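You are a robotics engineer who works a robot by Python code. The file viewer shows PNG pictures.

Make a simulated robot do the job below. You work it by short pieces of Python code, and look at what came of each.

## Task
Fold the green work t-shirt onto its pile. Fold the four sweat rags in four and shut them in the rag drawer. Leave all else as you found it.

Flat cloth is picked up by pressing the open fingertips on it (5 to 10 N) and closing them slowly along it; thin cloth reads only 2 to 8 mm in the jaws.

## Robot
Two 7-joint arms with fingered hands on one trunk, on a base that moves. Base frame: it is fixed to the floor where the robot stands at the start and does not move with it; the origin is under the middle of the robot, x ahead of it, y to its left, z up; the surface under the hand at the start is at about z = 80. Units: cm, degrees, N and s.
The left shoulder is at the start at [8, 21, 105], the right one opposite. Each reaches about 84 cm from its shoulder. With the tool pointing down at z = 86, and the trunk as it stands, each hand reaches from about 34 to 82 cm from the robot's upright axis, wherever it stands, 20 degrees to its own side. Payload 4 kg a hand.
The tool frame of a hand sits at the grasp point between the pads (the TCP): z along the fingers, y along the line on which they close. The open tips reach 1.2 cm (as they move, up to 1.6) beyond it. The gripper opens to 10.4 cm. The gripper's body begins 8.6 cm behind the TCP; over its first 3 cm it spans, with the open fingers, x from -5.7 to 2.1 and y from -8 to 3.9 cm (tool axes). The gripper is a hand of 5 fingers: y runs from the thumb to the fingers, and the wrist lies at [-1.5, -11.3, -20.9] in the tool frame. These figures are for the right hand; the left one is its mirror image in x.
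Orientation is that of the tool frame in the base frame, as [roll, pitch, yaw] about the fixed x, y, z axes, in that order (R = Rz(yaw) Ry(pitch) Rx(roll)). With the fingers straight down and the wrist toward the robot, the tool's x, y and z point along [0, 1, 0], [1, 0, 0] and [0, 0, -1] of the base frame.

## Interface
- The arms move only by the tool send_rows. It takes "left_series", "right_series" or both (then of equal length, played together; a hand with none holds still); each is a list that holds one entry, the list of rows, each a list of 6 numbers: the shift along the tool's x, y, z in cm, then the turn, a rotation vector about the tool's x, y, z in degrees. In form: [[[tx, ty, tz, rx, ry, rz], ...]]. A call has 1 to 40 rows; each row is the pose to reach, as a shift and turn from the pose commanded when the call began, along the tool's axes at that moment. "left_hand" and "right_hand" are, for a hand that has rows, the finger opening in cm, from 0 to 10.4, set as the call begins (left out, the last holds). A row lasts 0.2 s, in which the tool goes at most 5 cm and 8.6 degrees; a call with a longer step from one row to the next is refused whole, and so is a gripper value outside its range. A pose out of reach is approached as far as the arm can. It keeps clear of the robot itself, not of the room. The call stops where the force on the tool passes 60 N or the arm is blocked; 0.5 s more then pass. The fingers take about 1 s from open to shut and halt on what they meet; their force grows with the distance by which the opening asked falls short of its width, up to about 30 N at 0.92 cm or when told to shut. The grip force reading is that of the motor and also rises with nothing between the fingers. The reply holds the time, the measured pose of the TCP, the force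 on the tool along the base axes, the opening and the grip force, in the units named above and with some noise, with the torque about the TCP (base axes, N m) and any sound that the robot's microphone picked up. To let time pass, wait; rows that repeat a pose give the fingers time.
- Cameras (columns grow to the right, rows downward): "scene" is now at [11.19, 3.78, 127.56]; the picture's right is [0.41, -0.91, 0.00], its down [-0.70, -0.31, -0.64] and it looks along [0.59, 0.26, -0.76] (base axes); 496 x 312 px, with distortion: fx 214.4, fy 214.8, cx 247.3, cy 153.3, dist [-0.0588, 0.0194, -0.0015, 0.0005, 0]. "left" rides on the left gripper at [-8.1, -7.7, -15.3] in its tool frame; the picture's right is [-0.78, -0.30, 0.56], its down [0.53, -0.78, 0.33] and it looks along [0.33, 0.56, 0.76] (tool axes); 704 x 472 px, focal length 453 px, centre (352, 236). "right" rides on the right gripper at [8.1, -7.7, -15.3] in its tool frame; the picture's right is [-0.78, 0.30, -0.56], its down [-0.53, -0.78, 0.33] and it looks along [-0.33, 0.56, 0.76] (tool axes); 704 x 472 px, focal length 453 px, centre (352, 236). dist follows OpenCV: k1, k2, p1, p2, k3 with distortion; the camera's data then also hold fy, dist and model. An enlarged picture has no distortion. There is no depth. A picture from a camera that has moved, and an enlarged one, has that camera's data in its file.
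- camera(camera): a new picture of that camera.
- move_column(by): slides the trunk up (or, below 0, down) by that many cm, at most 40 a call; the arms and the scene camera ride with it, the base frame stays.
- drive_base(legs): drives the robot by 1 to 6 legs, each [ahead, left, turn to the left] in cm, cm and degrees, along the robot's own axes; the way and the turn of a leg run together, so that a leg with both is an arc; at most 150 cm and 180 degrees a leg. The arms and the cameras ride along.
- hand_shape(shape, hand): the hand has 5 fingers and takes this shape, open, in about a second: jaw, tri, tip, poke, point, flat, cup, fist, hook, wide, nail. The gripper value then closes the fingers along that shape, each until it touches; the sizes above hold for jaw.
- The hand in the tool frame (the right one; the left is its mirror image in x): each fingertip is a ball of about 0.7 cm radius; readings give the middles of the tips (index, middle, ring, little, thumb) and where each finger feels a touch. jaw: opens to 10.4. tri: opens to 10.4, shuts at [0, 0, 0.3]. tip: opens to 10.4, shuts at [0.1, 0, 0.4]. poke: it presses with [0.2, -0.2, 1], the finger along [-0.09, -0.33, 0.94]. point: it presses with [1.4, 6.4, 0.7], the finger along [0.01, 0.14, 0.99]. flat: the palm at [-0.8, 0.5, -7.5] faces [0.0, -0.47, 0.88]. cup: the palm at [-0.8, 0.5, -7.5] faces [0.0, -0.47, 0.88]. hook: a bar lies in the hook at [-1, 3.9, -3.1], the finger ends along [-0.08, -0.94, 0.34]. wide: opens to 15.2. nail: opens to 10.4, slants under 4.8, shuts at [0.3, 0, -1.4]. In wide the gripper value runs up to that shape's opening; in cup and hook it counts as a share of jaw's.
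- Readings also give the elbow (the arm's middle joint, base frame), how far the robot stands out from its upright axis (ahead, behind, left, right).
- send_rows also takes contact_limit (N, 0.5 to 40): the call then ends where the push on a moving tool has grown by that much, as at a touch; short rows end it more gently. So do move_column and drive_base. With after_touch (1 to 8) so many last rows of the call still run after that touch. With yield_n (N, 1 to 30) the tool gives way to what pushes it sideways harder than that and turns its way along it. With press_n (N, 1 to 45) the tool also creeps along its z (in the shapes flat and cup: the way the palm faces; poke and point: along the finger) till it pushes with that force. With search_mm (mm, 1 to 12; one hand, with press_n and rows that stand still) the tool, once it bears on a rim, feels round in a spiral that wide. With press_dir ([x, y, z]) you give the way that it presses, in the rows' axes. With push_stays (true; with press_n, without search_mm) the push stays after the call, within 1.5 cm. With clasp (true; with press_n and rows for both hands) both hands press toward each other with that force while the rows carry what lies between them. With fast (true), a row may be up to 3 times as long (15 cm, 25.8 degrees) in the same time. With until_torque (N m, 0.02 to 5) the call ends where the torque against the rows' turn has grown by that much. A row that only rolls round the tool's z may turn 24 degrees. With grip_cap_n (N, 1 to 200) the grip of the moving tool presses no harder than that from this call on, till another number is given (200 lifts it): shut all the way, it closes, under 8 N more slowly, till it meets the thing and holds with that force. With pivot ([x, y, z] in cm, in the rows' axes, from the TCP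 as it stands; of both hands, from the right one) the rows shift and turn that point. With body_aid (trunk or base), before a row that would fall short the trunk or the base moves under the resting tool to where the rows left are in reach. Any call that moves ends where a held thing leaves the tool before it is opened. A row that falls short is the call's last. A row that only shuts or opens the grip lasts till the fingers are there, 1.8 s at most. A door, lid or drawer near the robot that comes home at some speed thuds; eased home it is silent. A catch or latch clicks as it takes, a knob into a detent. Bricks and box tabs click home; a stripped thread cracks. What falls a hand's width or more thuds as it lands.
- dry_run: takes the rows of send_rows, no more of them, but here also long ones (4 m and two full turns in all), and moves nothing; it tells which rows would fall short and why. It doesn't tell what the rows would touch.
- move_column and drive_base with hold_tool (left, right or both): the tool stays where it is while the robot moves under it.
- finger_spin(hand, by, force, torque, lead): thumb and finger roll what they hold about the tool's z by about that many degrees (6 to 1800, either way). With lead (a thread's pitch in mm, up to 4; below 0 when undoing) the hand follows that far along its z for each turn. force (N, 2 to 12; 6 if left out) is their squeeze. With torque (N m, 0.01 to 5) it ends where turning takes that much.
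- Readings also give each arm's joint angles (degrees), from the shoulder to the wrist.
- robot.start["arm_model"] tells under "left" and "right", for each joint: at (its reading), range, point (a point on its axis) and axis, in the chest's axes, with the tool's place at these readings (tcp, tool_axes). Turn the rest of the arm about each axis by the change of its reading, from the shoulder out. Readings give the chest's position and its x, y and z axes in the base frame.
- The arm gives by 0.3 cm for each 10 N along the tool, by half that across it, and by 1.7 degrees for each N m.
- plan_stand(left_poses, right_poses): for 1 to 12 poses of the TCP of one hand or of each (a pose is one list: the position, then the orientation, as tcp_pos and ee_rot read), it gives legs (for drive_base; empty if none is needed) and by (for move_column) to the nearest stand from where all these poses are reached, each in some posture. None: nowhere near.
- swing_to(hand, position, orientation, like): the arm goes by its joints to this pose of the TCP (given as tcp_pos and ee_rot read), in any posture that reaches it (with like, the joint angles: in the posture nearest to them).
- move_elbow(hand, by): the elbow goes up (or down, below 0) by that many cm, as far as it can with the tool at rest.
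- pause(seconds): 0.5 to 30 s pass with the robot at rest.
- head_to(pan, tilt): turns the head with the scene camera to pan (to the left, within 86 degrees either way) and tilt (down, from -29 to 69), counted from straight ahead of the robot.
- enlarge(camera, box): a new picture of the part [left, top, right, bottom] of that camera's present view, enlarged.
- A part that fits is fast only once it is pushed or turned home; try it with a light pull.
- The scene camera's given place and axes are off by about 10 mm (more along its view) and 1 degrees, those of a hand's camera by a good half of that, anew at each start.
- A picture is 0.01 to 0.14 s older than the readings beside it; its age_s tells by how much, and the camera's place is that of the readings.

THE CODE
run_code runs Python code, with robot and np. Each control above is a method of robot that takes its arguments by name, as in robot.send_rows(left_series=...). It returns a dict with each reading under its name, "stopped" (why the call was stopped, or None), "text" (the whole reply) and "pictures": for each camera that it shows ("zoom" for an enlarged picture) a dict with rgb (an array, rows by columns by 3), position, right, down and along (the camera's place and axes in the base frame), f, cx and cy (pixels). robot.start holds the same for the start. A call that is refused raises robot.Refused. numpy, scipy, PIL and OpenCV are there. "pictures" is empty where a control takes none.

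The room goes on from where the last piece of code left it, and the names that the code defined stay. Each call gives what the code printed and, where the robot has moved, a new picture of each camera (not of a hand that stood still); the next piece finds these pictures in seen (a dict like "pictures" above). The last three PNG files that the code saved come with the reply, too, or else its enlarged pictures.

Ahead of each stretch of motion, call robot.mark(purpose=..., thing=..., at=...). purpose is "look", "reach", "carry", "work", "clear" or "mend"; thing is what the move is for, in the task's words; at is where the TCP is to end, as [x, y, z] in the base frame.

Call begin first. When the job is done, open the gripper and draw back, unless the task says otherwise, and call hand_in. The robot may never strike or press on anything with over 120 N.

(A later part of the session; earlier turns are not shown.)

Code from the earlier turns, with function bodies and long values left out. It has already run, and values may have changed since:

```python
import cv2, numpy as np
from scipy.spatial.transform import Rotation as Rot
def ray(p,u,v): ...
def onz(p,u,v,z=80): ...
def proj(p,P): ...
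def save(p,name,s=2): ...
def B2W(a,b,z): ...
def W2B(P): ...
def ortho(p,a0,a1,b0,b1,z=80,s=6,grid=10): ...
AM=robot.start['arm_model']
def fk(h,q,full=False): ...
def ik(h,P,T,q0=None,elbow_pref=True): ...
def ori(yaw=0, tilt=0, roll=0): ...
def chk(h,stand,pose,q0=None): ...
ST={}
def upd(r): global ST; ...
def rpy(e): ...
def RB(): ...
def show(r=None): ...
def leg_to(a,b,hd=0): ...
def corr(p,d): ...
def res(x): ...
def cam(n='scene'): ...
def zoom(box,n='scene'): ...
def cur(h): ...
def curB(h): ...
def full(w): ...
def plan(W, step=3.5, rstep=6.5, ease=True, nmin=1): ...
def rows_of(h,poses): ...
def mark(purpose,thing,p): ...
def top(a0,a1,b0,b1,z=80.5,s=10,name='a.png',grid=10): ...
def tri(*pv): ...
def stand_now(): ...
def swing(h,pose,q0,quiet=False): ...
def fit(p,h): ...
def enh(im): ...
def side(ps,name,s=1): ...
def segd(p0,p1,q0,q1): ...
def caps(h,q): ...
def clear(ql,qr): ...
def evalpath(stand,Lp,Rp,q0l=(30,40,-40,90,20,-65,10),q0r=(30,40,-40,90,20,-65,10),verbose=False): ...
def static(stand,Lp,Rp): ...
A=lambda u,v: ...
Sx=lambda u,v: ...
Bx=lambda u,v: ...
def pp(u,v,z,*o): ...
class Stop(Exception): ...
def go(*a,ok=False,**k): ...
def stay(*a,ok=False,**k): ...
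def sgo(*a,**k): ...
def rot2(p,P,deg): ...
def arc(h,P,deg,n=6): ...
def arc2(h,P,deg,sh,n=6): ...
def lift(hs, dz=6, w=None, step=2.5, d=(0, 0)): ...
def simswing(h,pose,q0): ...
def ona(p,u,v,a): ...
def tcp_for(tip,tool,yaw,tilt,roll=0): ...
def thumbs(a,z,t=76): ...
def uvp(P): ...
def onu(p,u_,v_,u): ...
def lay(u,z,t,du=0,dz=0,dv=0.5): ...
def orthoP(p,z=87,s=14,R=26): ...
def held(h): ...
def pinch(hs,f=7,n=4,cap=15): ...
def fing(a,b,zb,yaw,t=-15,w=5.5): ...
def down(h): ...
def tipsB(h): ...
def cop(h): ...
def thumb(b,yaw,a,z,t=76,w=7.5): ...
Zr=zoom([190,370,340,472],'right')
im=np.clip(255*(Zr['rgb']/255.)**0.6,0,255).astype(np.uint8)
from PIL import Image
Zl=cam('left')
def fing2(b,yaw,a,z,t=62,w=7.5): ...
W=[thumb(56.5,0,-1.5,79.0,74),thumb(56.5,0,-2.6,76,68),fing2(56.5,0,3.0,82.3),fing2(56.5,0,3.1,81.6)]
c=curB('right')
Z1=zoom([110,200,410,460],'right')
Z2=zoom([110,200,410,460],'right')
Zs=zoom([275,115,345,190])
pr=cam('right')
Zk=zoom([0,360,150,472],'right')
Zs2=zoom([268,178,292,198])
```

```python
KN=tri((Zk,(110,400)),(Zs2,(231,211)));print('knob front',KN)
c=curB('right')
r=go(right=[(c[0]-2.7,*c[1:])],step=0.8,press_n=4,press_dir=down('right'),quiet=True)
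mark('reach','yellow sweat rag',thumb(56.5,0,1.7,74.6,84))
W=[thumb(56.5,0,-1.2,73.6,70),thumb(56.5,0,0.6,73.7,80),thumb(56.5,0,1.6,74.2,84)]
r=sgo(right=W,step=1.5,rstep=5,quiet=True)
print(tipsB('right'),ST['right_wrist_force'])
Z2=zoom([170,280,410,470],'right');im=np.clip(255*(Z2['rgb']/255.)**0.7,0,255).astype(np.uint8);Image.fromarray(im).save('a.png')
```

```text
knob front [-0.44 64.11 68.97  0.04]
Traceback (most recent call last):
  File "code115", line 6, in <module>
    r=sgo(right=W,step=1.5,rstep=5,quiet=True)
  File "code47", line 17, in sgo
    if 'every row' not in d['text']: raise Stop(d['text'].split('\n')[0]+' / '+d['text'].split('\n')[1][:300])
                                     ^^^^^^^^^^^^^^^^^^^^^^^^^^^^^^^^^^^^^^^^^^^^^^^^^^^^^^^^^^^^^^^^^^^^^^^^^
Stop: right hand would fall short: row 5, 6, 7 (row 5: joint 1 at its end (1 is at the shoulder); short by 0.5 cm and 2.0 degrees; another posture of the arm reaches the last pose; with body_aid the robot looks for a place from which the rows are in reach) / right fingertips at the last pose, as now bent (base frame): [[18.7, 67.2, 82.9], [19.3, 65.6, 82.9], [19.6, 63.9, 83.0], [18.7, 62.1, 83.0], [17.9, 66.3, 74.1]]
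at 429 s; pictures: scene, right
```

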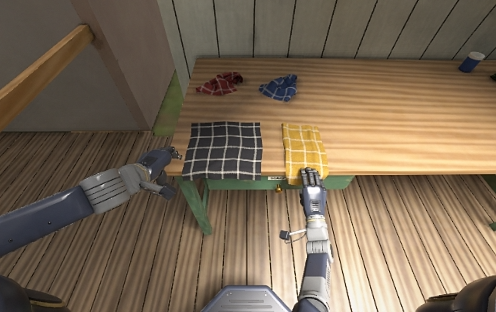

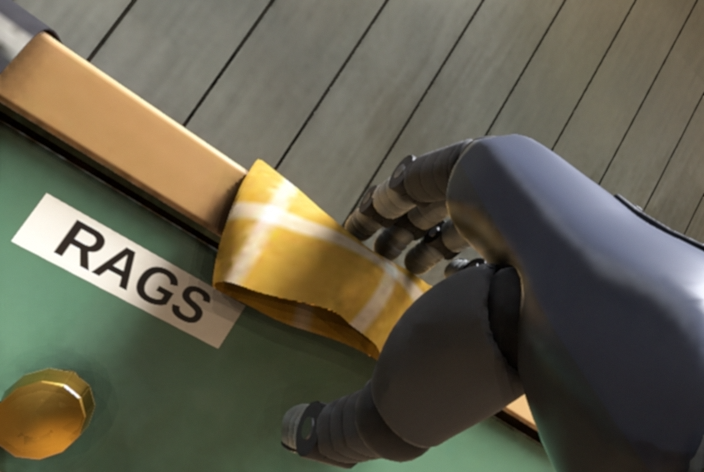

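```python
W=[thumb(56.5,0,-1.2,73.5,66),thumb(56.5,0,0.6,73.7,73),thumb(56.5,0,1.6,74.3,76)]
r=sgo(right=W,step=1.5,rstep=5,quiet=True)
print(tipsB('right'),ST['right_wrist_force'],ST['right_joint angles'])
Z2=zoom([170,280,410,470],'right');im=np.clip(255*(Z2['rgb']/255.)**0.7,0,255).astype(np.uint8);Image.fromarray(im).save('a.png')
```

```text
Traceback (most recent call last):
  File "code116", line 2, in <module>
    r=sgo(right=W,step=1.5,rstep=5,quiet=True)
  File "code47", line 17, in sgo
    if 'every row' not in d['text']: raise Stop(d['text'].split('\n')[0]+' / '+d['text'].split('\n')[1][:300])
                                     ^^^^^^^^^^^^^^^^^^^^^^^^^^^^^^^^^^^^^^^^^^^^^^^^^^^^^^^^^^^^^^^^^^^^^^^^^
Stop: right hand would fall short: row 5 (row 5: joint 1 at its end (1 is at the shoulder); short by 0.6 cm and 1.0 degrees; another posture of the arm reaches the last pose; with body_aid the robot looks for a place from which the rows are in reach) / right fingertips at the last pose, as now bent (base frame): [[19.8, 67.6, 82.8], [20.4, 66.0, 82.8], [20.7, 64.3, 82.9], [19.9, 62.5, 83.1], [17.9, 66.3, 74.2]]
at 432 s; pictures: scene
```

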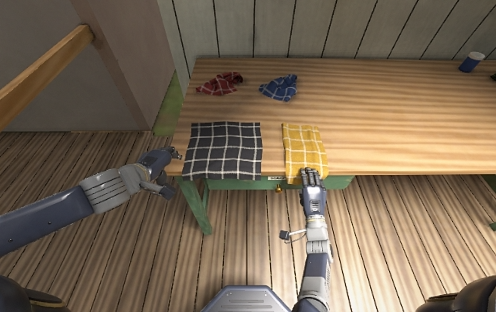

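```python
print(ST['right_joint angles'],W2B(ST['right_elbow']),stand_now())
print([ (j['range']) for j in robot.start['arm_model']['right']['joints']] if 'joints' in robot.start['arm_model']['right'] else robot.start['arm_model']['right'].keys())
```

```text
[85.4, -19.9, -48.6, 65.4, 126.2, -52.9, -152.1] [-46.38  67.11  93.18] (np.float64(-51.681056434005875), np.float64(76.84344577045573), np.float64(-0.05000000000000071), np.float64(120.78))
dict_keys(['at', 'range', 'point', 'axis', 'slides', 'tcp', 'tool_axes'])
at 432 s; pictures: none, as the robot has not moved
```

```python
print(AM['right']['range'],AM['left']['range'])
q=np.array(ST['right_joint angles'])
for zc in(121,115,110):
    st=(-51.7,76.8,0,zc);print(zc)
    evalpath(st,None,[thumb(56.5,0,1.6,74.3,76),thumb(56.5,0,-2,80,76),(5,56.5,95,0,65),(2,56.5,106,0,55),(12,56.5,97,0,55),(1,56.5,84,0,60)],q0r=q,verbose=True)
```

```text
[[-107.0, 107.0], [-66.0, 124.0], [-147.0, 147.0], [2.0, 147.0], [-164.0, 164.0], [-115.0, 115.0], [-172.0, 172.0]] [[-107.0, 107.0], [-66.0, 124.0], [-147.0, 147.0], [2.0, 147.0], [-164.0, 164.0], [-115.0, 115.0], [-172.0, 172.0]]
121
right [ 2.4  56.5  78.69  0.   76.    0.  ] [ 107.   -7.  -90.   49.  159.  -63. -171.] e 0.3 el [-45.  60.  91.]
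right [-1.2  56.5  84.39  0.   76.    0.  ] [  81.  -21.  -46.   70.  134.  -62. -155.] e 0.0 el [-47.  67.  93.]
right [ 5.  56.5 95.   0.  65.   0. ] [  68.  -12.  -56.   96.  127.  -17. -135.] e 0.0 el [-48.  62.  92.]
right [  2.   56.5 106.    0.   55.    0. ] [ -94.  -22.   84.  122.  160.   34. -142.] e 0.0 el [-45.  44.  93.]
right [12.  56.5 97.   0.  55.   0. ] [-107.  -26.   90.   95.  119.   17.  -94.] e 2.7 el [-42.  42.  94.]
right [ 1.  56.5 84.   0.  60.   0. ] [-99. -37.  48.  84.  85.  54. -45.] e 0.0 el [-42.  36.  98.]
115
right [ 2.4  56.5  78.69  0.   76.    0.  ] [  96.  -19.  -62.   66.  133.  -60. -156.] e 0.0 el [-44.  67.  87.]
right [-1.2  56.5  84.39  0.   76.    0.  ] [  82.  -28.  -43.   85.  123.  -57. -144.] e 0.0 el [-47.  71.  89.]
right [ 5.  56.5 95.   0.  65.   0. ] [ 103.  -38.  -69.  106.   73.  -40. -104.] e 0.0 el [-41.  75.  92.]
right [  2.   56.5 106.    0.   55.    0. ] [107. -44. -90. 128.  18. -47. -57.] e 0.8 el [-40.  76.  93.]
right [12.  56.5 97.   0.  55.   0. ] [107. -33. -90. 103.  41. -20. -72.] e 3.7 el [-41.  72.  90.]
right [ 1.  56.5 84.   0.  60.   0. ] [  97.  -40.  -49.   97.   86.  -51. -122.] e 0.0 el [-43.  76.  93.]
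110
right [ 2.4  56.5  78.69  0.   76.    0.  ] [  87.  -22.  -56.   79.  130.  -52. -150.] e 0.0 el [-46.  68.  83.]
right [-1.2  56.5  84.39  0.   76.    0.  ] [  76.  -29.  -43.   96.  121.  -49. -139.] e 0.0 el [-49.  71.  85.]
right [ 5.  56.5 95.   0.  65.   0. ] [107. -42. -76. 112.  58. -42. -92.] e 0.0 el [-40.  76.  88.]
right [  2.   56.5 106.    0.   55.    0. ] [107. -66. -93. 130.   7. -50. -71.] e 1.7 el [-38.  82.  98.]
right [12.  56.5 97.   0.  55.   0. ] [107. -44. -90. 108.  30. -23. -72.] e 4.5 el [-40.  76.  88.]
right [ 1.  56.5 84.   0.  60.   0. ] [  95.  -41.  -53.  106.   77.  -47. -111.] e 0.0 el [-44.  76.  88.]
at 432 s; pictures: none, as the robot has not moved
```

```python
def family(h,st,pose,n=60,seed=0):
    a,b,hd,zc=st;Rz=Rot.from_euler('z',-hd,degrees=True).as_matrix();pose=full(pose)
    P=Rz@(np.array(pose[:3],float)-[a,b,zc]);T=Rz@ori(*pose[3:]);rg=np.array(AM[h]['range']);rs=np.random.RandomState(seed);out=[]
    for i in range(n):
        q,e,er=ik(h,P,T,rg[:,0]+(rg[:,1]-rg[:,0])*(0.15+0.7*rs.rand(7)))
        if e<0.1 and er<0.5: out.append(np.r_[q,Rz.T@fk(h,q,True)[2][3]+[a,b,zc]])
    out=np.array(out);return out[np.lexsort((out[:,8],out[:,5]>0))]
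np.set_printoptions(linewidth=160)
print(np.round(family('right',stand_now(),thumb(56.5,0,1.6,74.3,76),40)))
print(np.round(family('right',stand_now(),curB('right'),40)))
```

```text
[[  34.   42. -144.   47.  -66.  -97.  159.  -27.   43.   99.]
 [  33.   42. -145.   47.  -64.  -98.  160.  -27.   43.  100.]
 [  32.   43. -147.   47.  -61.  -99.  160.  -26.   43.  100.]
 [  60.   23. -112.   47. -121.  -74.  160.  -39.   44.   94.]
 [ -50.   30.  122.   47.  100.  -82. -156.  -35.   69.   95.]
 [ -39.   37.  135.   47.   78.  -92. -156.  -30.   69.   98.]
 [ -45.   34.  128.   47.   90.  -87. -156.  -32.   69.   96.]
 [  46.    3.  -49.   47.    4.   64.   -1.  -45.   54.   91.]
 [  43.    3.  -46.   47.    3.   64.   -1.  -45.   55.   91.]
 [  33.    3.  -34.   47.    2.   64.   -0.  -45.   55.   91.]
 [  29.    2.  -30.   47.    1.   64.    0.  -45.   55.   91.]
 [  26.    2.  -27.   47.    1.   64.    0.  -45.   55.   91.]
 [  24.    2.  -24.   47.    1.   64.    0.  -45.   55.   91.]
 [  15.    2.  -15.   47.   -0.   64.    1.  -45.   55.   91.]
 [  13.    2.  -13.   47.   -1.   64.    1.  -45.   55.   91.]
 [   9.    2.   -8.   47.   -1.   64.    1.  -45.   56.   91.]
 [   5.    2.   -3.   47.   -2.   64.    1.  -45.   56.   91.]
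 [  -1.    2.    2.   47.   -2.   64.    2.  -45.   56.   91.]
 [  -5.    2.    7.   47.   -3.   64.    2.  -45.   56.   91.]
 [  -5.    2.    7.   47.   -3.   64.    2.  -45.   56.   91.]
 [  -7.    2.    9.   47.   -3.   64.    2.  -45.   56.   91.]
 [ -11.    2.   14.   47.   -3.   64.    2.  -45.   56.   91.]
 [ -12.    2.   14.   47.   -3.   64.    2.  -45.   56.   91.]
 [ -13.    2.   16.   47.   -3.   64.    2.  -45.   56.   91.]
 [ -15.    2.   18.   47.   -4.   64.    2.  -45.   56.   91.]
 [ -20.    2.   23.   47.   -4.   64.    2.  -45.   56.   91.]
 [ -32.    3.   37.   47.   -6.   64.    3.  -45.   57.   91.]
 [ -40.    3.   46.   47.   -7.   64.    4.  -45.   57.   91.]
 [ -41.    3.   47.   47.   -7.   64.    4.  -45.   57.   91.]
 [ -53.    4.   62.   47.  -11.   64.    5.  -45.   58.   91.]
 [ -63.    7.   79.   47.  -19.   65.    8.  -44.   59.   91.]]
[[  48.   45. -147.   65.  -70.  -86.  149.  -30.   38.  101.]
 [-107.  -32.   45.   65. -101.  -66.  148.  -40.   39.   96.]
 [-107.  -32.   45.   65. -101.  -66.  148.  -40.   39.   96.]
 [ -96.  -27.   48.   65. -115.  -58.  150.  -44.   41.   94.]
 [ -90.  -24.   49.   65. -122.  -55.  152.  -45.   42.   94.]
 [ -79.  -19.   48.   65. -135.  -50.  157.  -47.   45.   93.]
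 [ -41.  -11.   31.   65. -164.  -44.  172.  -50.   52.   92.]
 [ 100.  -26.  -48.   65.  110.  -60. -148.  -43.   70.   95.]
 [ 107.  -30.  -47.   65.  102.  -65. -146.  -40.   72.   96.]
 [ -47.   44.  145.   65.   69.  -86. -148.  -30.   72.  100.]
 [ -48.   43.  145.   65.   70.  -85. -148.  -30.   73.  100.]
 [ -64.   35.  137.   65.   90.  -72. -145.  -37.   73.   97.]
 [ -55.   40.  141.   65.   79.  -80. -146.  -33.   73.   99.]
 [ -78.  -19.   48.   65.   45.   50.  -23.  -48.   45.   93.]
 [ -70.  -16.   46.   65.   37.   47.  -19.  -49.   47.   92.]
 [ -35.  -10.   27.   65.   13.   43.   -6.  -50.   52.   92.]
 [ -34.  -10.   27.   65.   12.   43.   -6.  -50.   52.   92.]
 [ -24.   -9.   19.   65.    7.   43.   -3.  -50.   54.   91.]
 [ -16.   -9.   13.   65.    4.   43.   -1.  -50.   54.   91.]
 [ -11.   -9.   10.   65.    2.   43.   -0.  -50.   55.   91.]
 [ -11.   -9.   10.   65.    2.   43.   -0.  -50.   55.   91.]
 [ -11.   -9.    9.   65.    2.   43.   -0.  -50.   55.   91.]
 [  -8.   -9.    8.   65.    1.   43.    0.  -50.   55.   91.]
 [  -6.   -9.    6.   65.   -0.   43.    1.  -50.   55.   91.]
 [  -5.   -9.    5.   65.   -1.   43.    1.  -50.   55.   91.]
 [  -3.   -9.    4.   65.   -1.   43.    1.  -50.   55.   91.]
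 [  -3.   -9.    4.   65.   -2.   43.    2.  -50.   56.   91.]
 [   3.   -9.   -1.   65.   -4.   43.    3.  -50.   56.   91.]
 [   9.   -9.   -5.   65.   -6.   43.    4.  -50.   57.   91.]
 [  10.   -9.   -6.   65.   -7.   43.    4.  -50.   57.   91.]
 [  11.   -9.   -6.   65.   -7.   43.    5.  -50.   57.   91.]
 [  21.   -9.  -14.   65.  -11.   43.    7.  -50.   58.   91.]
 [  24.   -9.  -17.   65.  -13.   43.    8.  -50.   58.   91.]
 [  47.  -11.  -32.   65.  -24.   45.   14.  -50.   60.   92.]
 [  84.  -20.  -48.   65.  -52.   52.   27.  -46.   67.   93.]]
at 432 s; pictures: none, as the robot has not moved
```

```python
W=[thumb(56.5,4,-1.4,73.5,66),thumb(56.5,11,0.4,73.7,73),thumb(56.5,14,1.6,74.3,76)]
r=sgo(right=W,step=1.5,rstep=5,quiet=True)
print(tipsB('right'),ST['right_wrist_force'],ST['right_joint angles'])
Z2=zoom([170,280,410,470],'right');im=np.clip(255*(Z2['rgb']/255.)**0.7,0,255).astype(np.uint8);Image.fromarray(im).save('a.png')
```

```text
[[ 3.6 57.6 83. ]
 [ 4.  56.  82.7]
 [ 4.2 54.3 83. ]
 [ 3.2 52.6 83.2]
 [ 1.6 56.5 74.3]] [0.9, -0.1, 0.3] [30.1, 5.6, -19.7, 44.3, 156.5, -67.8, -158.5]
at 436 s; pictures: scene, right, a.png
```

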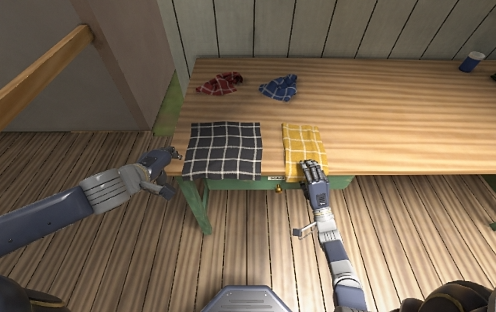

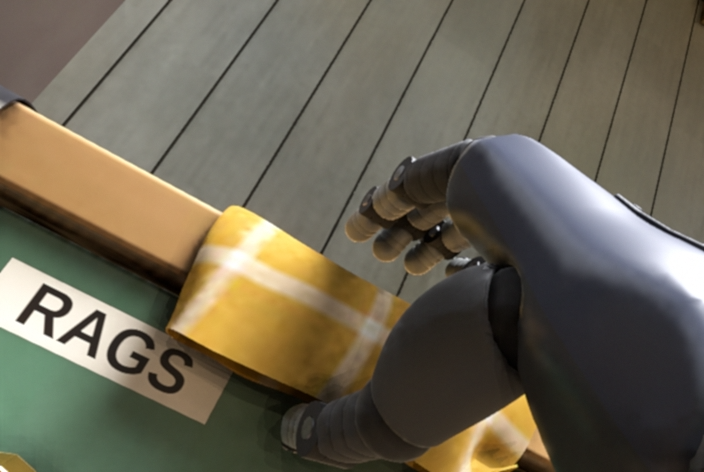

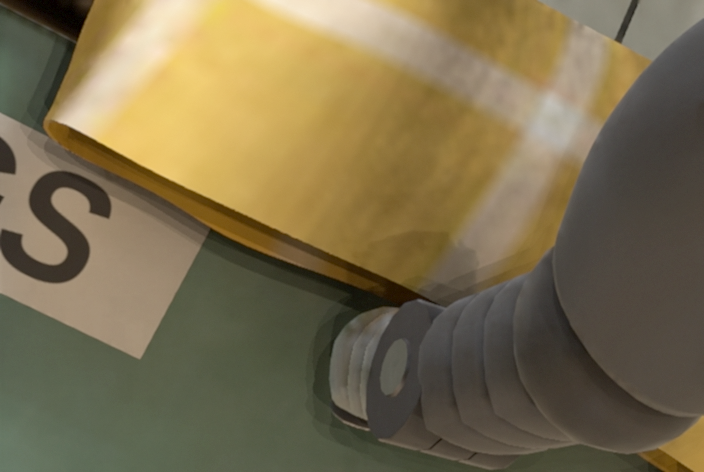

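```python
W=[thumb(56.5,14,a,z) for a,z in[(1.55,75.5),(0.5,76.2),(-0.6,77.0),(-1.5,78.2),(-2.0,79.5)]]
r=sgo(right=W,step=0.9,quiet=True)
print(tipsB('right'),ST['right_wrist_force'],ST['right_joint angles'])
Z2=zoom([170,280,410,470],'right');im=np.clip(255*(Z2['rgb']/255.)**0.7,0,255).astype(np.uint8);Image.fromarray(im).save('a.png')
Zs=zoom([275,135,345,190]);save(Zs,'b.png',2)
```

```text
[[ 0.1 57.4 88.2]
 [ 0.5 55.9 88. ]
 [ 0.7 54.2 88.2]
 [-0.4 52.5 88.4]
 [-1.9 56.4 79.5]] [0.9, -0.1, 1.2] [34.3, -6.9, -14.5, 66.7, 143.4, -61.5, -147.4]
at 439 s; pictures: scene, right, a.png, b.png
```

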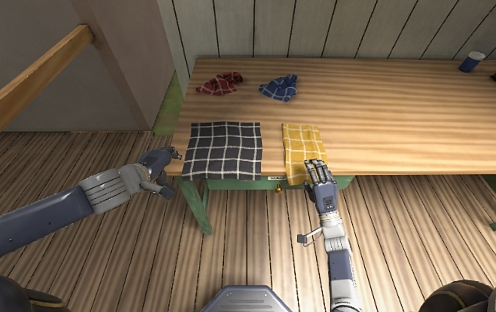

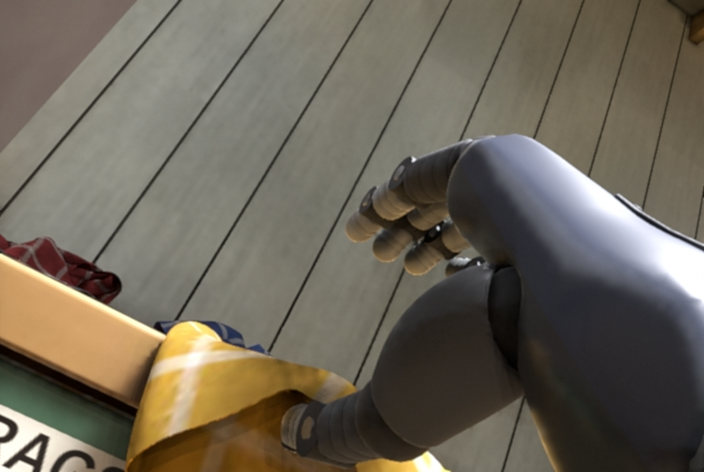

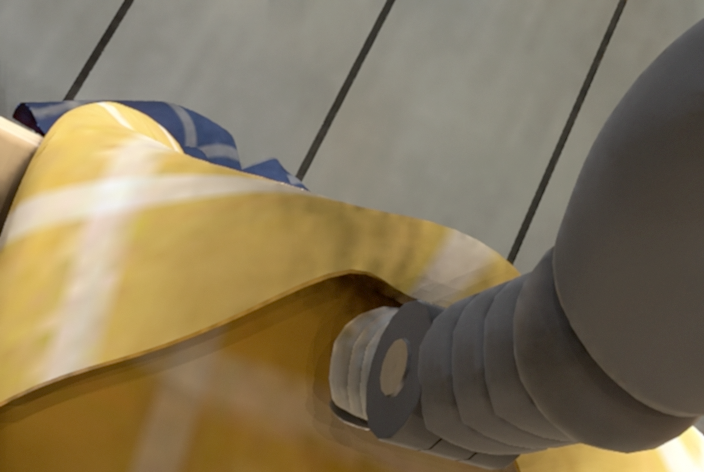

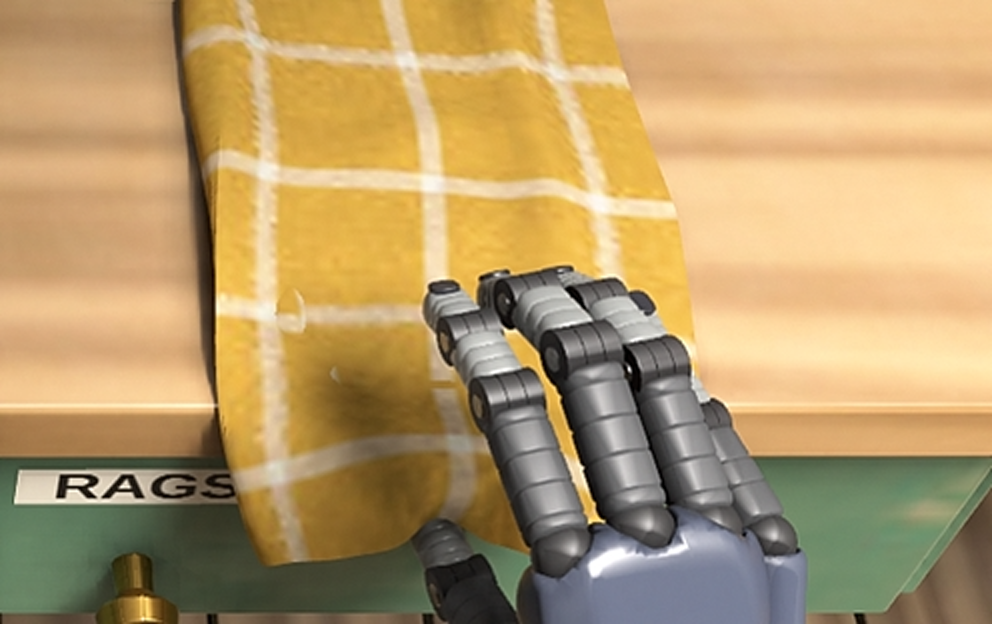

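```python
mark('mend','yellow sweat rag (take its far end instead)',(12,56,92))
W=[thumb(56.5,14,-4.5,78.3,72),(-6,56,87,12,52),(1,56,92,8,25),(9,56,92,5,10)]
r=sgo(right=W,rh=4.2,step=3.5,rstep=7.5,quiet=True)
Z=top(-8,35,40,105,z=80.4,s=14,grid=5)
print(ST['right_joint angles'])
```

```text
[11.0, 30.8, -10.5, 90.2, 9.0, -73.5, -3.9]
at 442 s; pictures: scene, right, a.png
```

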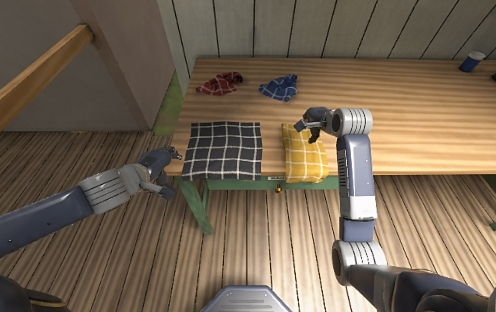

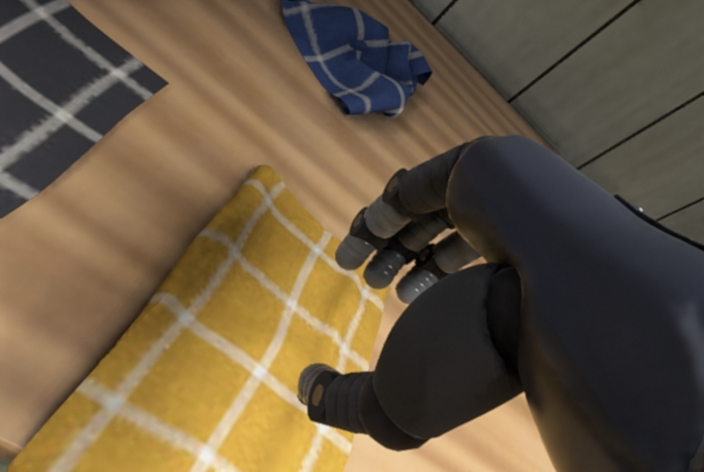

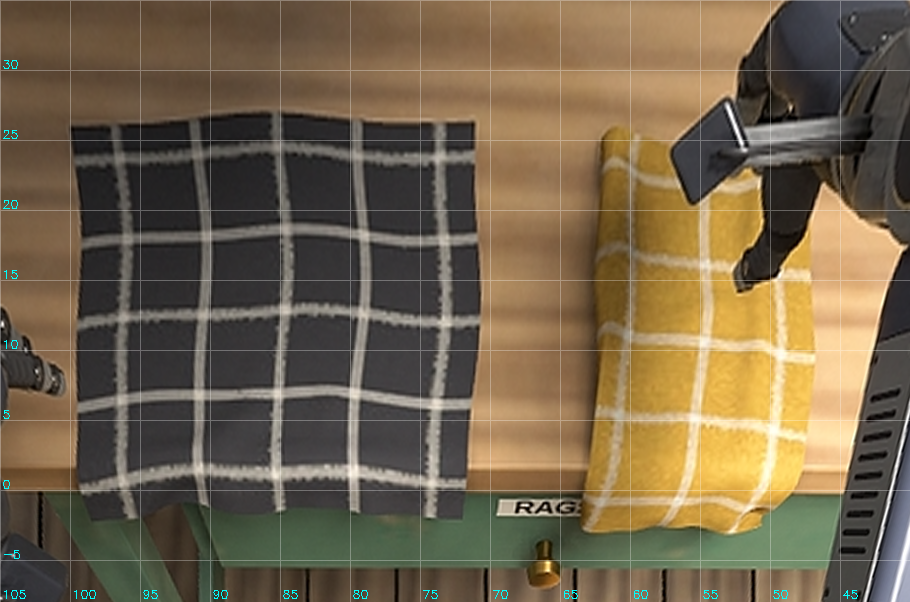

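```python
mark('mend','yellow sweat rag (draw it back onto the bench)',(24,55.3,81))
r=sgo(right=[(15,55.5,86,2,4),(17.5,55.3,81.8,0,0.5)],step=3,quiet=True)
stay(['right'],3,press_n=6,quiet=True);c=curB('right');print(c,cop('right'))
r=sgo(right=[(c[0]+5.8,c[1],c[2],0,0.5)],step=1.5,press_n=6,quiet=True)
print(ST['right_wrist_force'],curB('right'))
mark('reach','yellow sweat rag',(5.5,56.3,81.9))
c=curB('right')
r=sgo(right=[(c[0]-0.3,c[1],84,0,0.5),(14,55.8,87,0,1),(7,56.3,86.5,0,1)],rh=3.8,step=3.5,quiet=True)
Z=top(-8,35,40,75,z=80.4,s=20,grid=5)
```

```text
[17.35 55.51 81.2   0.05  0.9  -0.1 ] (array([-0.1, -4.6]), np.float64(3.7))
[-1.1, -0.2, 4.3] [23.26 55.47 81.02  0.05  0.6   0.4 ]
at 449 s; pictures: scene, right, a.png
```

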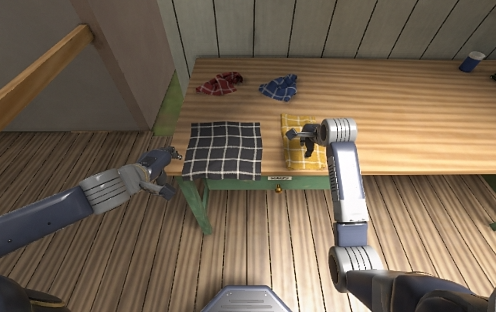

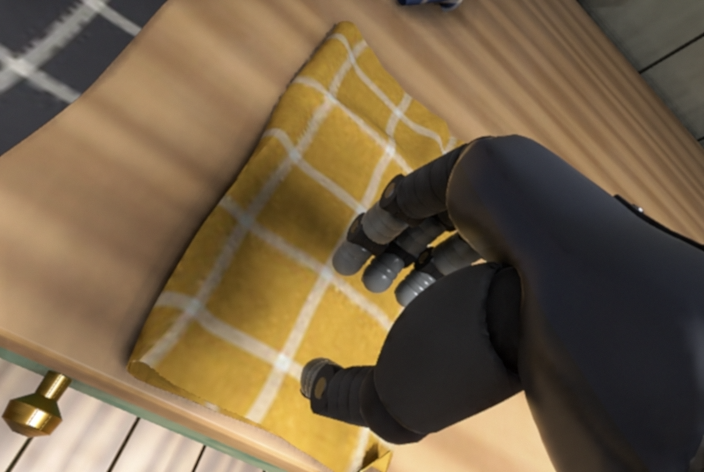

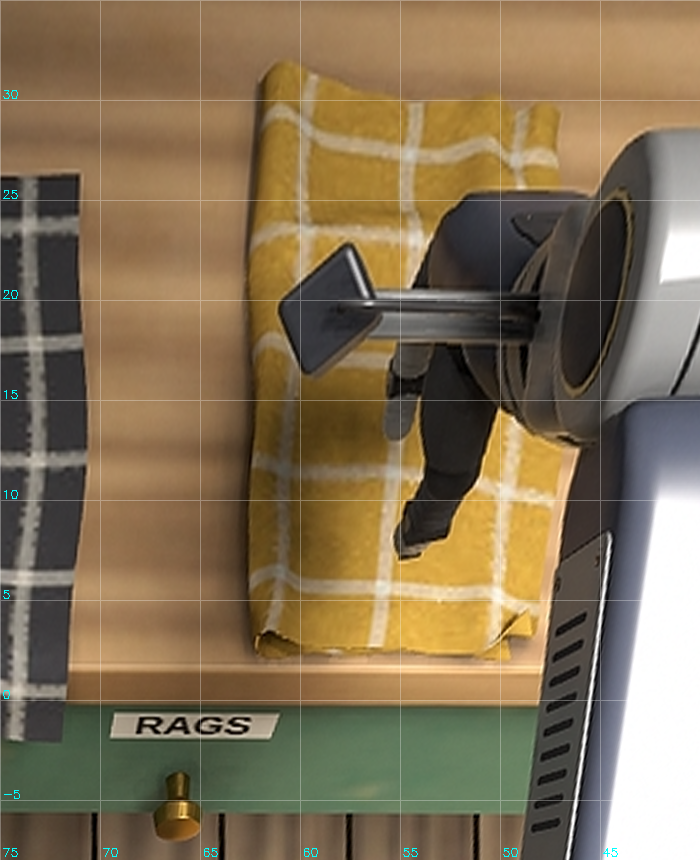

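```python
r=sgo(right=[(6.1,55.7,81.9,0,0.3)],step=2.5,quiet=True)
mark('work','yellow sweat rag (second fold)',(3,55.7,84))
pinch(['right'],7)
r=stay(['right'],2,w=0,grip_cap_n=11,quiet=True);print(held('right'),ST['right_grasp_force'],ST['right_gripper_width'])
c=curB('right')
r=sgo(right=[(c[0]+0.2,c[1],85,0,2),(c[0]+1.5,c[1],91,0,8)],step=2,quiet=True,ok=True)
print(r['stopped'],held('right'),ST['right_grasp_force'],ST['right_gripper_width'])
Zs=zoom([265,100,345,190]);save(Zs,'b.png',2)
```

```text
gap after closing [1.93] [7.4]
1.53 10.8 0.02
None 1.39 11.0 0.02
at 456 s; pictures: scene, right, b.png
```

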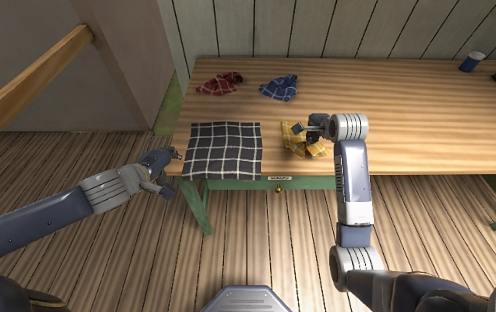

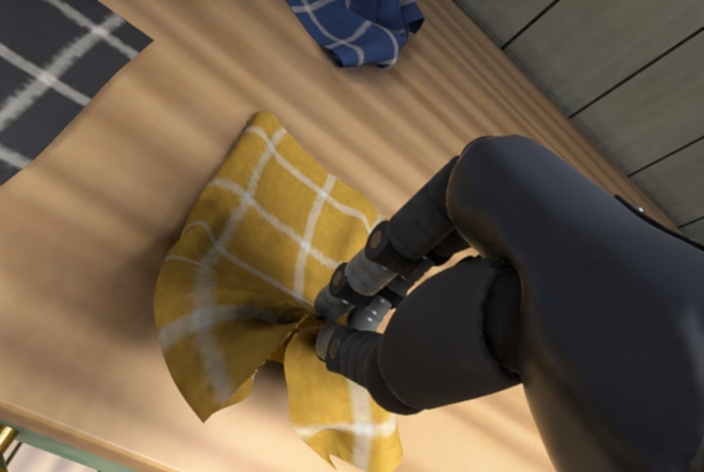

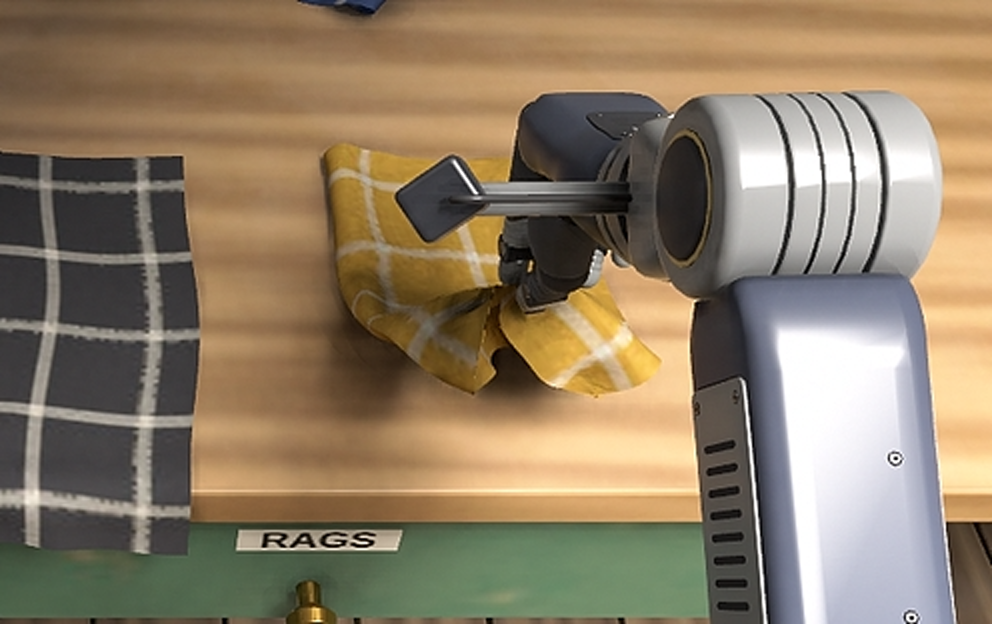

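```python
r=sgo(right=[(6,55.7,98,0,14),(0,55.7,103,0,20),(-3,55.7,101.5,0,22)],step=3,quiet=True)
print(held('right'),ST['right_grasp_force'])
Zs=zoom([255,110,365,210]);save(Zs,'b.png',2)
```

```text
1.39 10.9
at 458 s; pictures: scene, right, b.png
```

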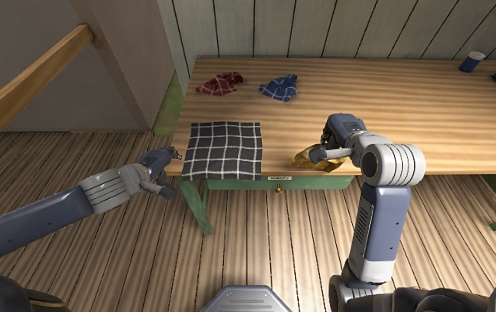

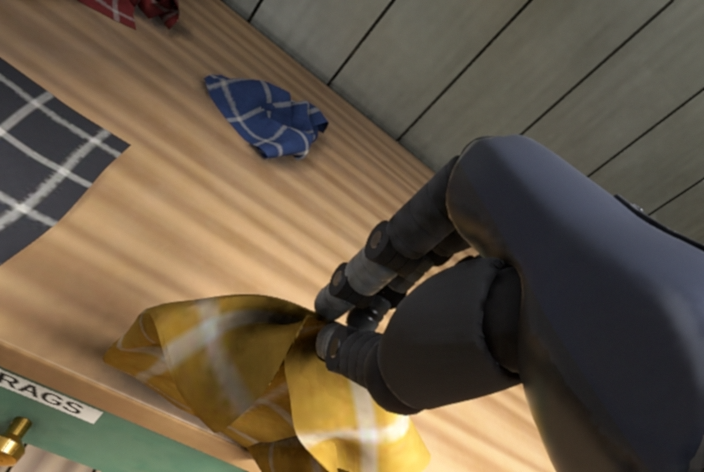

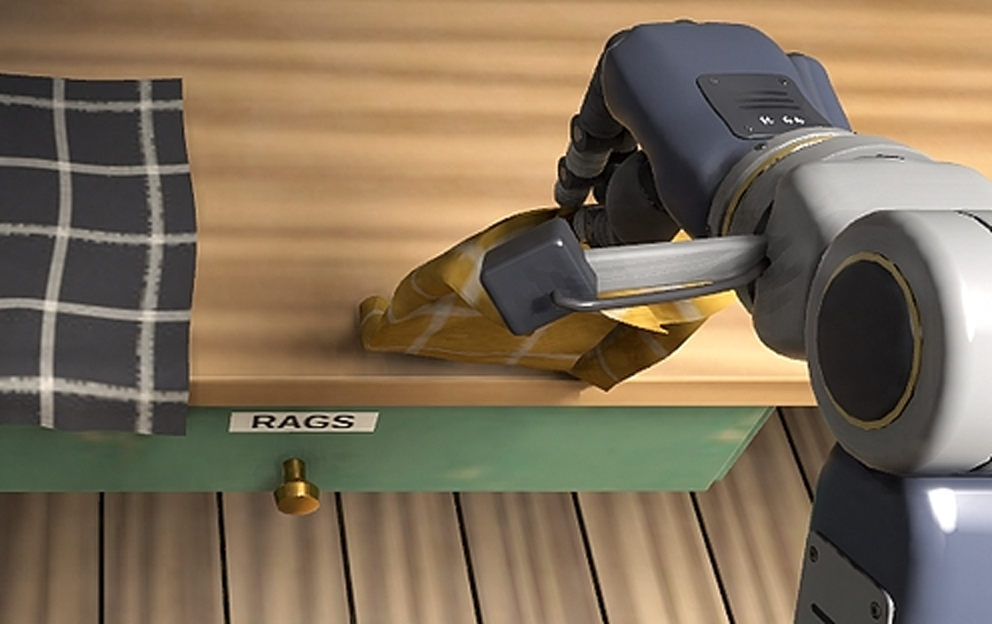

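```python
r=sgo(right=[(-8.5,55.7,102.5,0,26),(-8,55.7,101,0,28)],step=2.5,quiet=True)
print(held('right'),ST['right_grasp_force'])
Zs=zoom([255,130,365,230]);save(Zs,'b.png',2)
save(cam('left'),'l.png',1)
```

```text
1.39 10.7
at 461 s; pictures: scene, right, b.png, l.png
```

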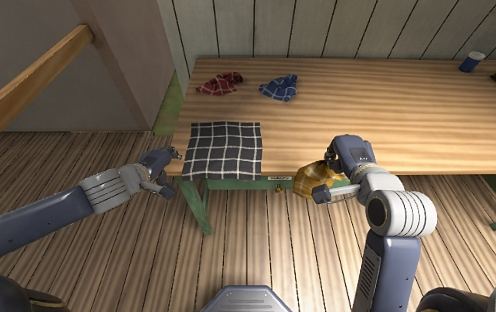

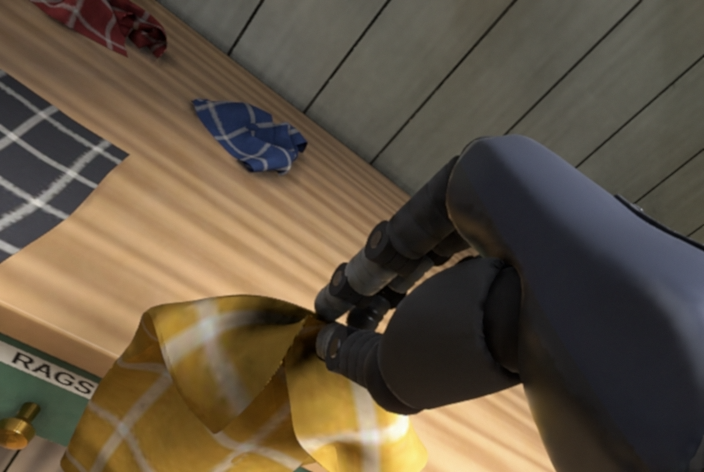

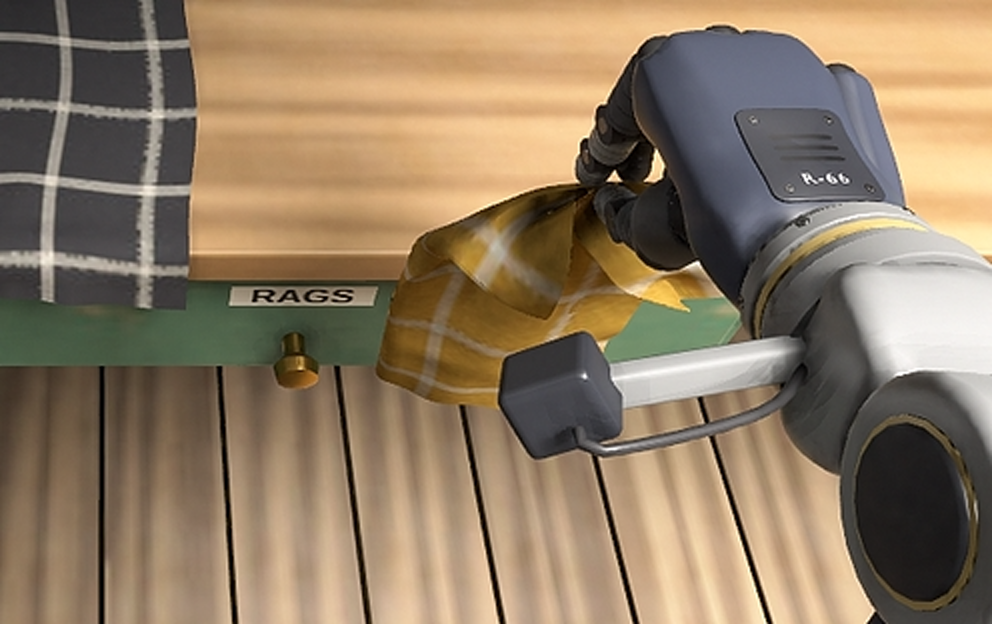

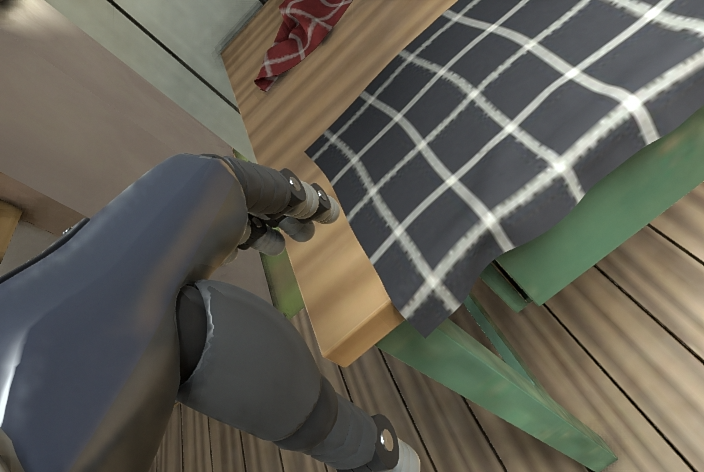

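```python
pr=cam('right')
print(tri((Zs,(380/2,375/2)),(pr,(62,468))),tri((Zs,(545/2,318/2)),(pr,(215,431))),tri((Zs,(414/2,243/2)),(pr,(143,312))))
for a in(-9,-7.5,-6): print(ona(Zs,380/2,375/2,a),ona(Zs,495/2,407/2,a),ona(Zs,435/2,335/2,a))
```

```text
[-4.21 60.55 75.97  0.24] [-13.4   59.04  98.41   0.06] [-7.43 62.57 95.06  0.13]
[-9.   62.81 85.5 ] [-9.   56.3  81.99] [-9.   60.87 89.43]
[-7.5  62.14 82.68] [-7.5  55.31 79.  ] [-7.5  60.11 86.8 ]
[-6.   61.48 79.86] [-6.   54.33 76.  ] [-6.   59.34 84.17]
at 464 s; pictures: none, as the robot has not moved
```

```python
r=sgo(right=[(-3,55.7,99.6,0,26),(3.5,55.7,98.2,0,24),(9,55.7,93.3,0,22),(12.6,55.7,89.8,0,22)],step=2.0,quiet=True)
print(held('right'),ST['right_grasp_force'])
Z=top(-8,25,40,70,z=80.4,s=24,grid=5)
```

```text
1.39 11.2
at 468 s; pictures: scene, right, a.png
```

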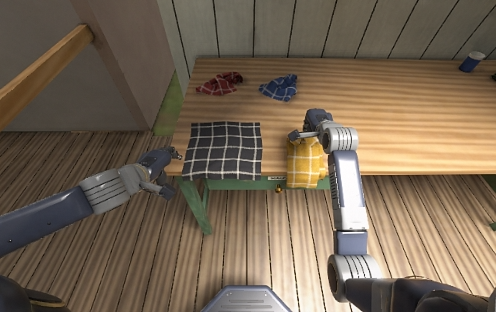

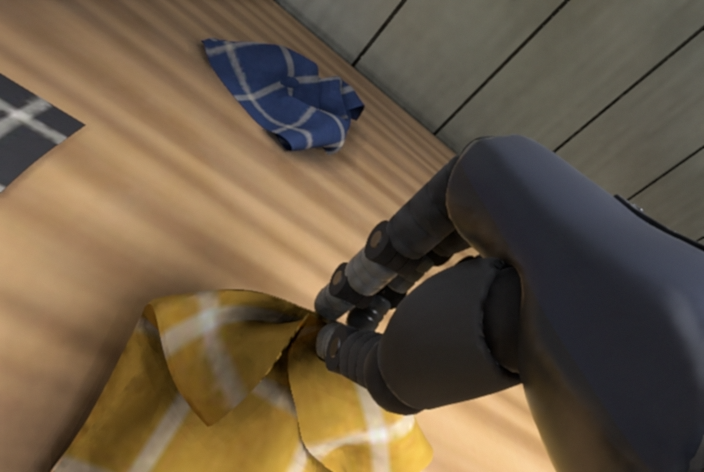

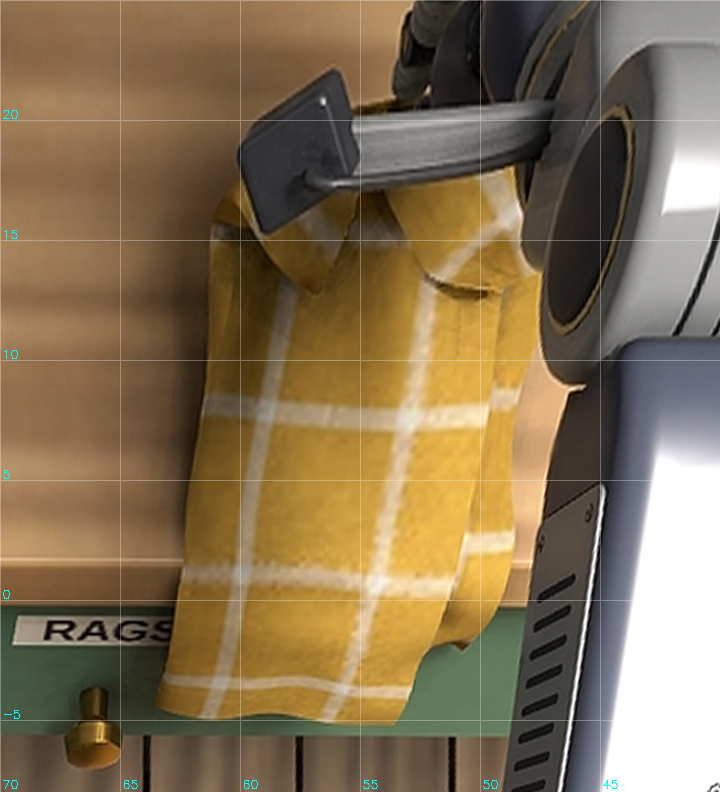

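```python
r=sgo(right=[(17.0,55.7,89.6,0,22)],step=1.5,quiet=True)
Z=top(-8,25,40,70,z=80.4,s=24,grid=5)
```

```text
at 469 s; pictures: scene, right, a.png
```

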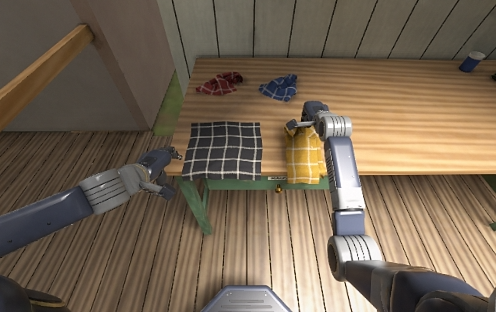

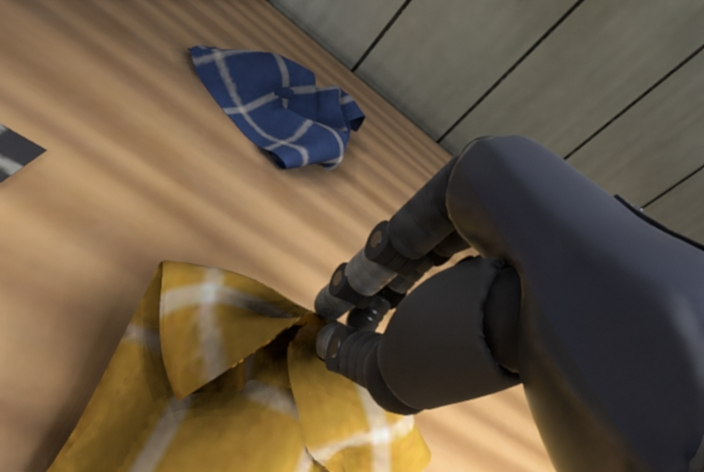

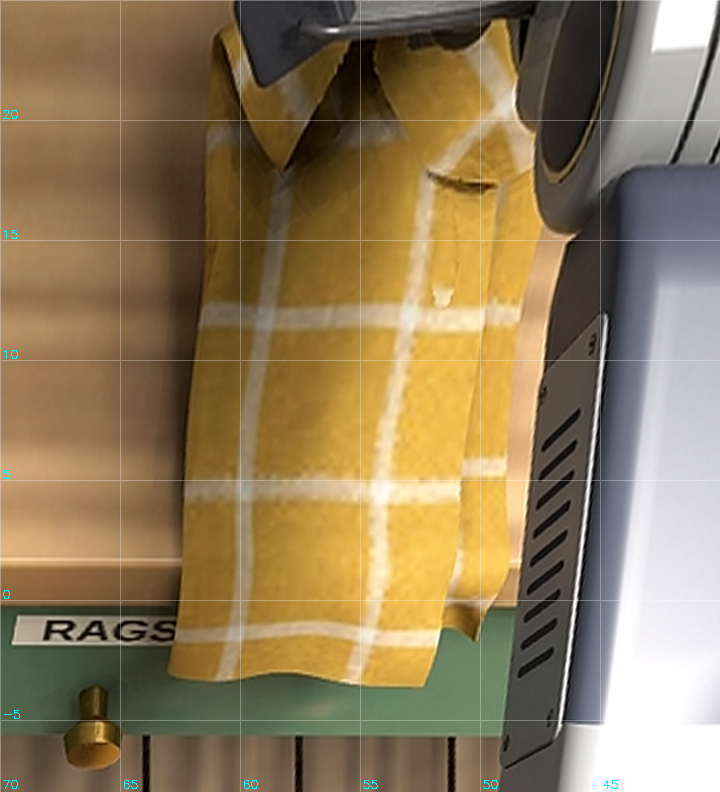

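```python
r=sgo(right=[(17.8,55.7,89.4,0,22),(14,55.7,89.6,0,24),(9,55.8,88.3,0,30),(4.6,55.9,86,0,38)],step=1.8,quiet=True)
Z=top(-8,25,40,70,z=81,s=24,grid=5)
```

```text
at 472 s; pictures: scene, right, a.png
```

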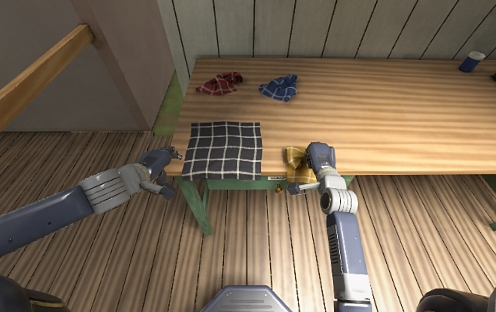

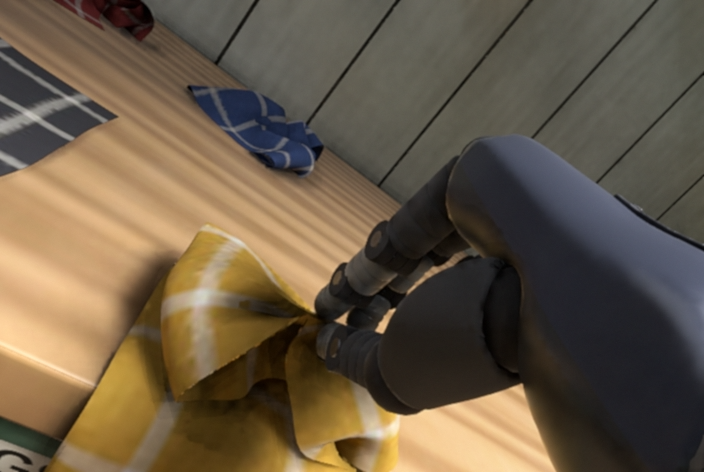

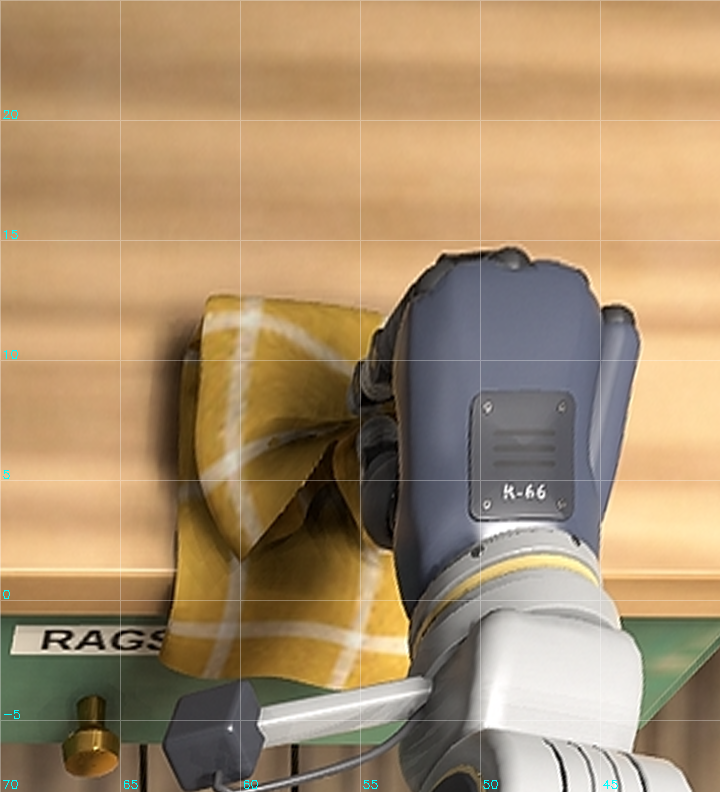

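```python
r=sgo(right=[(2.7,55.9,85.0,0,42),(1.7,55.9,83.2,0,46)],step=1.2,quiet=True)
Z=top(-8,25,40,70,z=81,s=24,grid=5)
```

```text
at 474 s; pictures: scene, right, a.png
```

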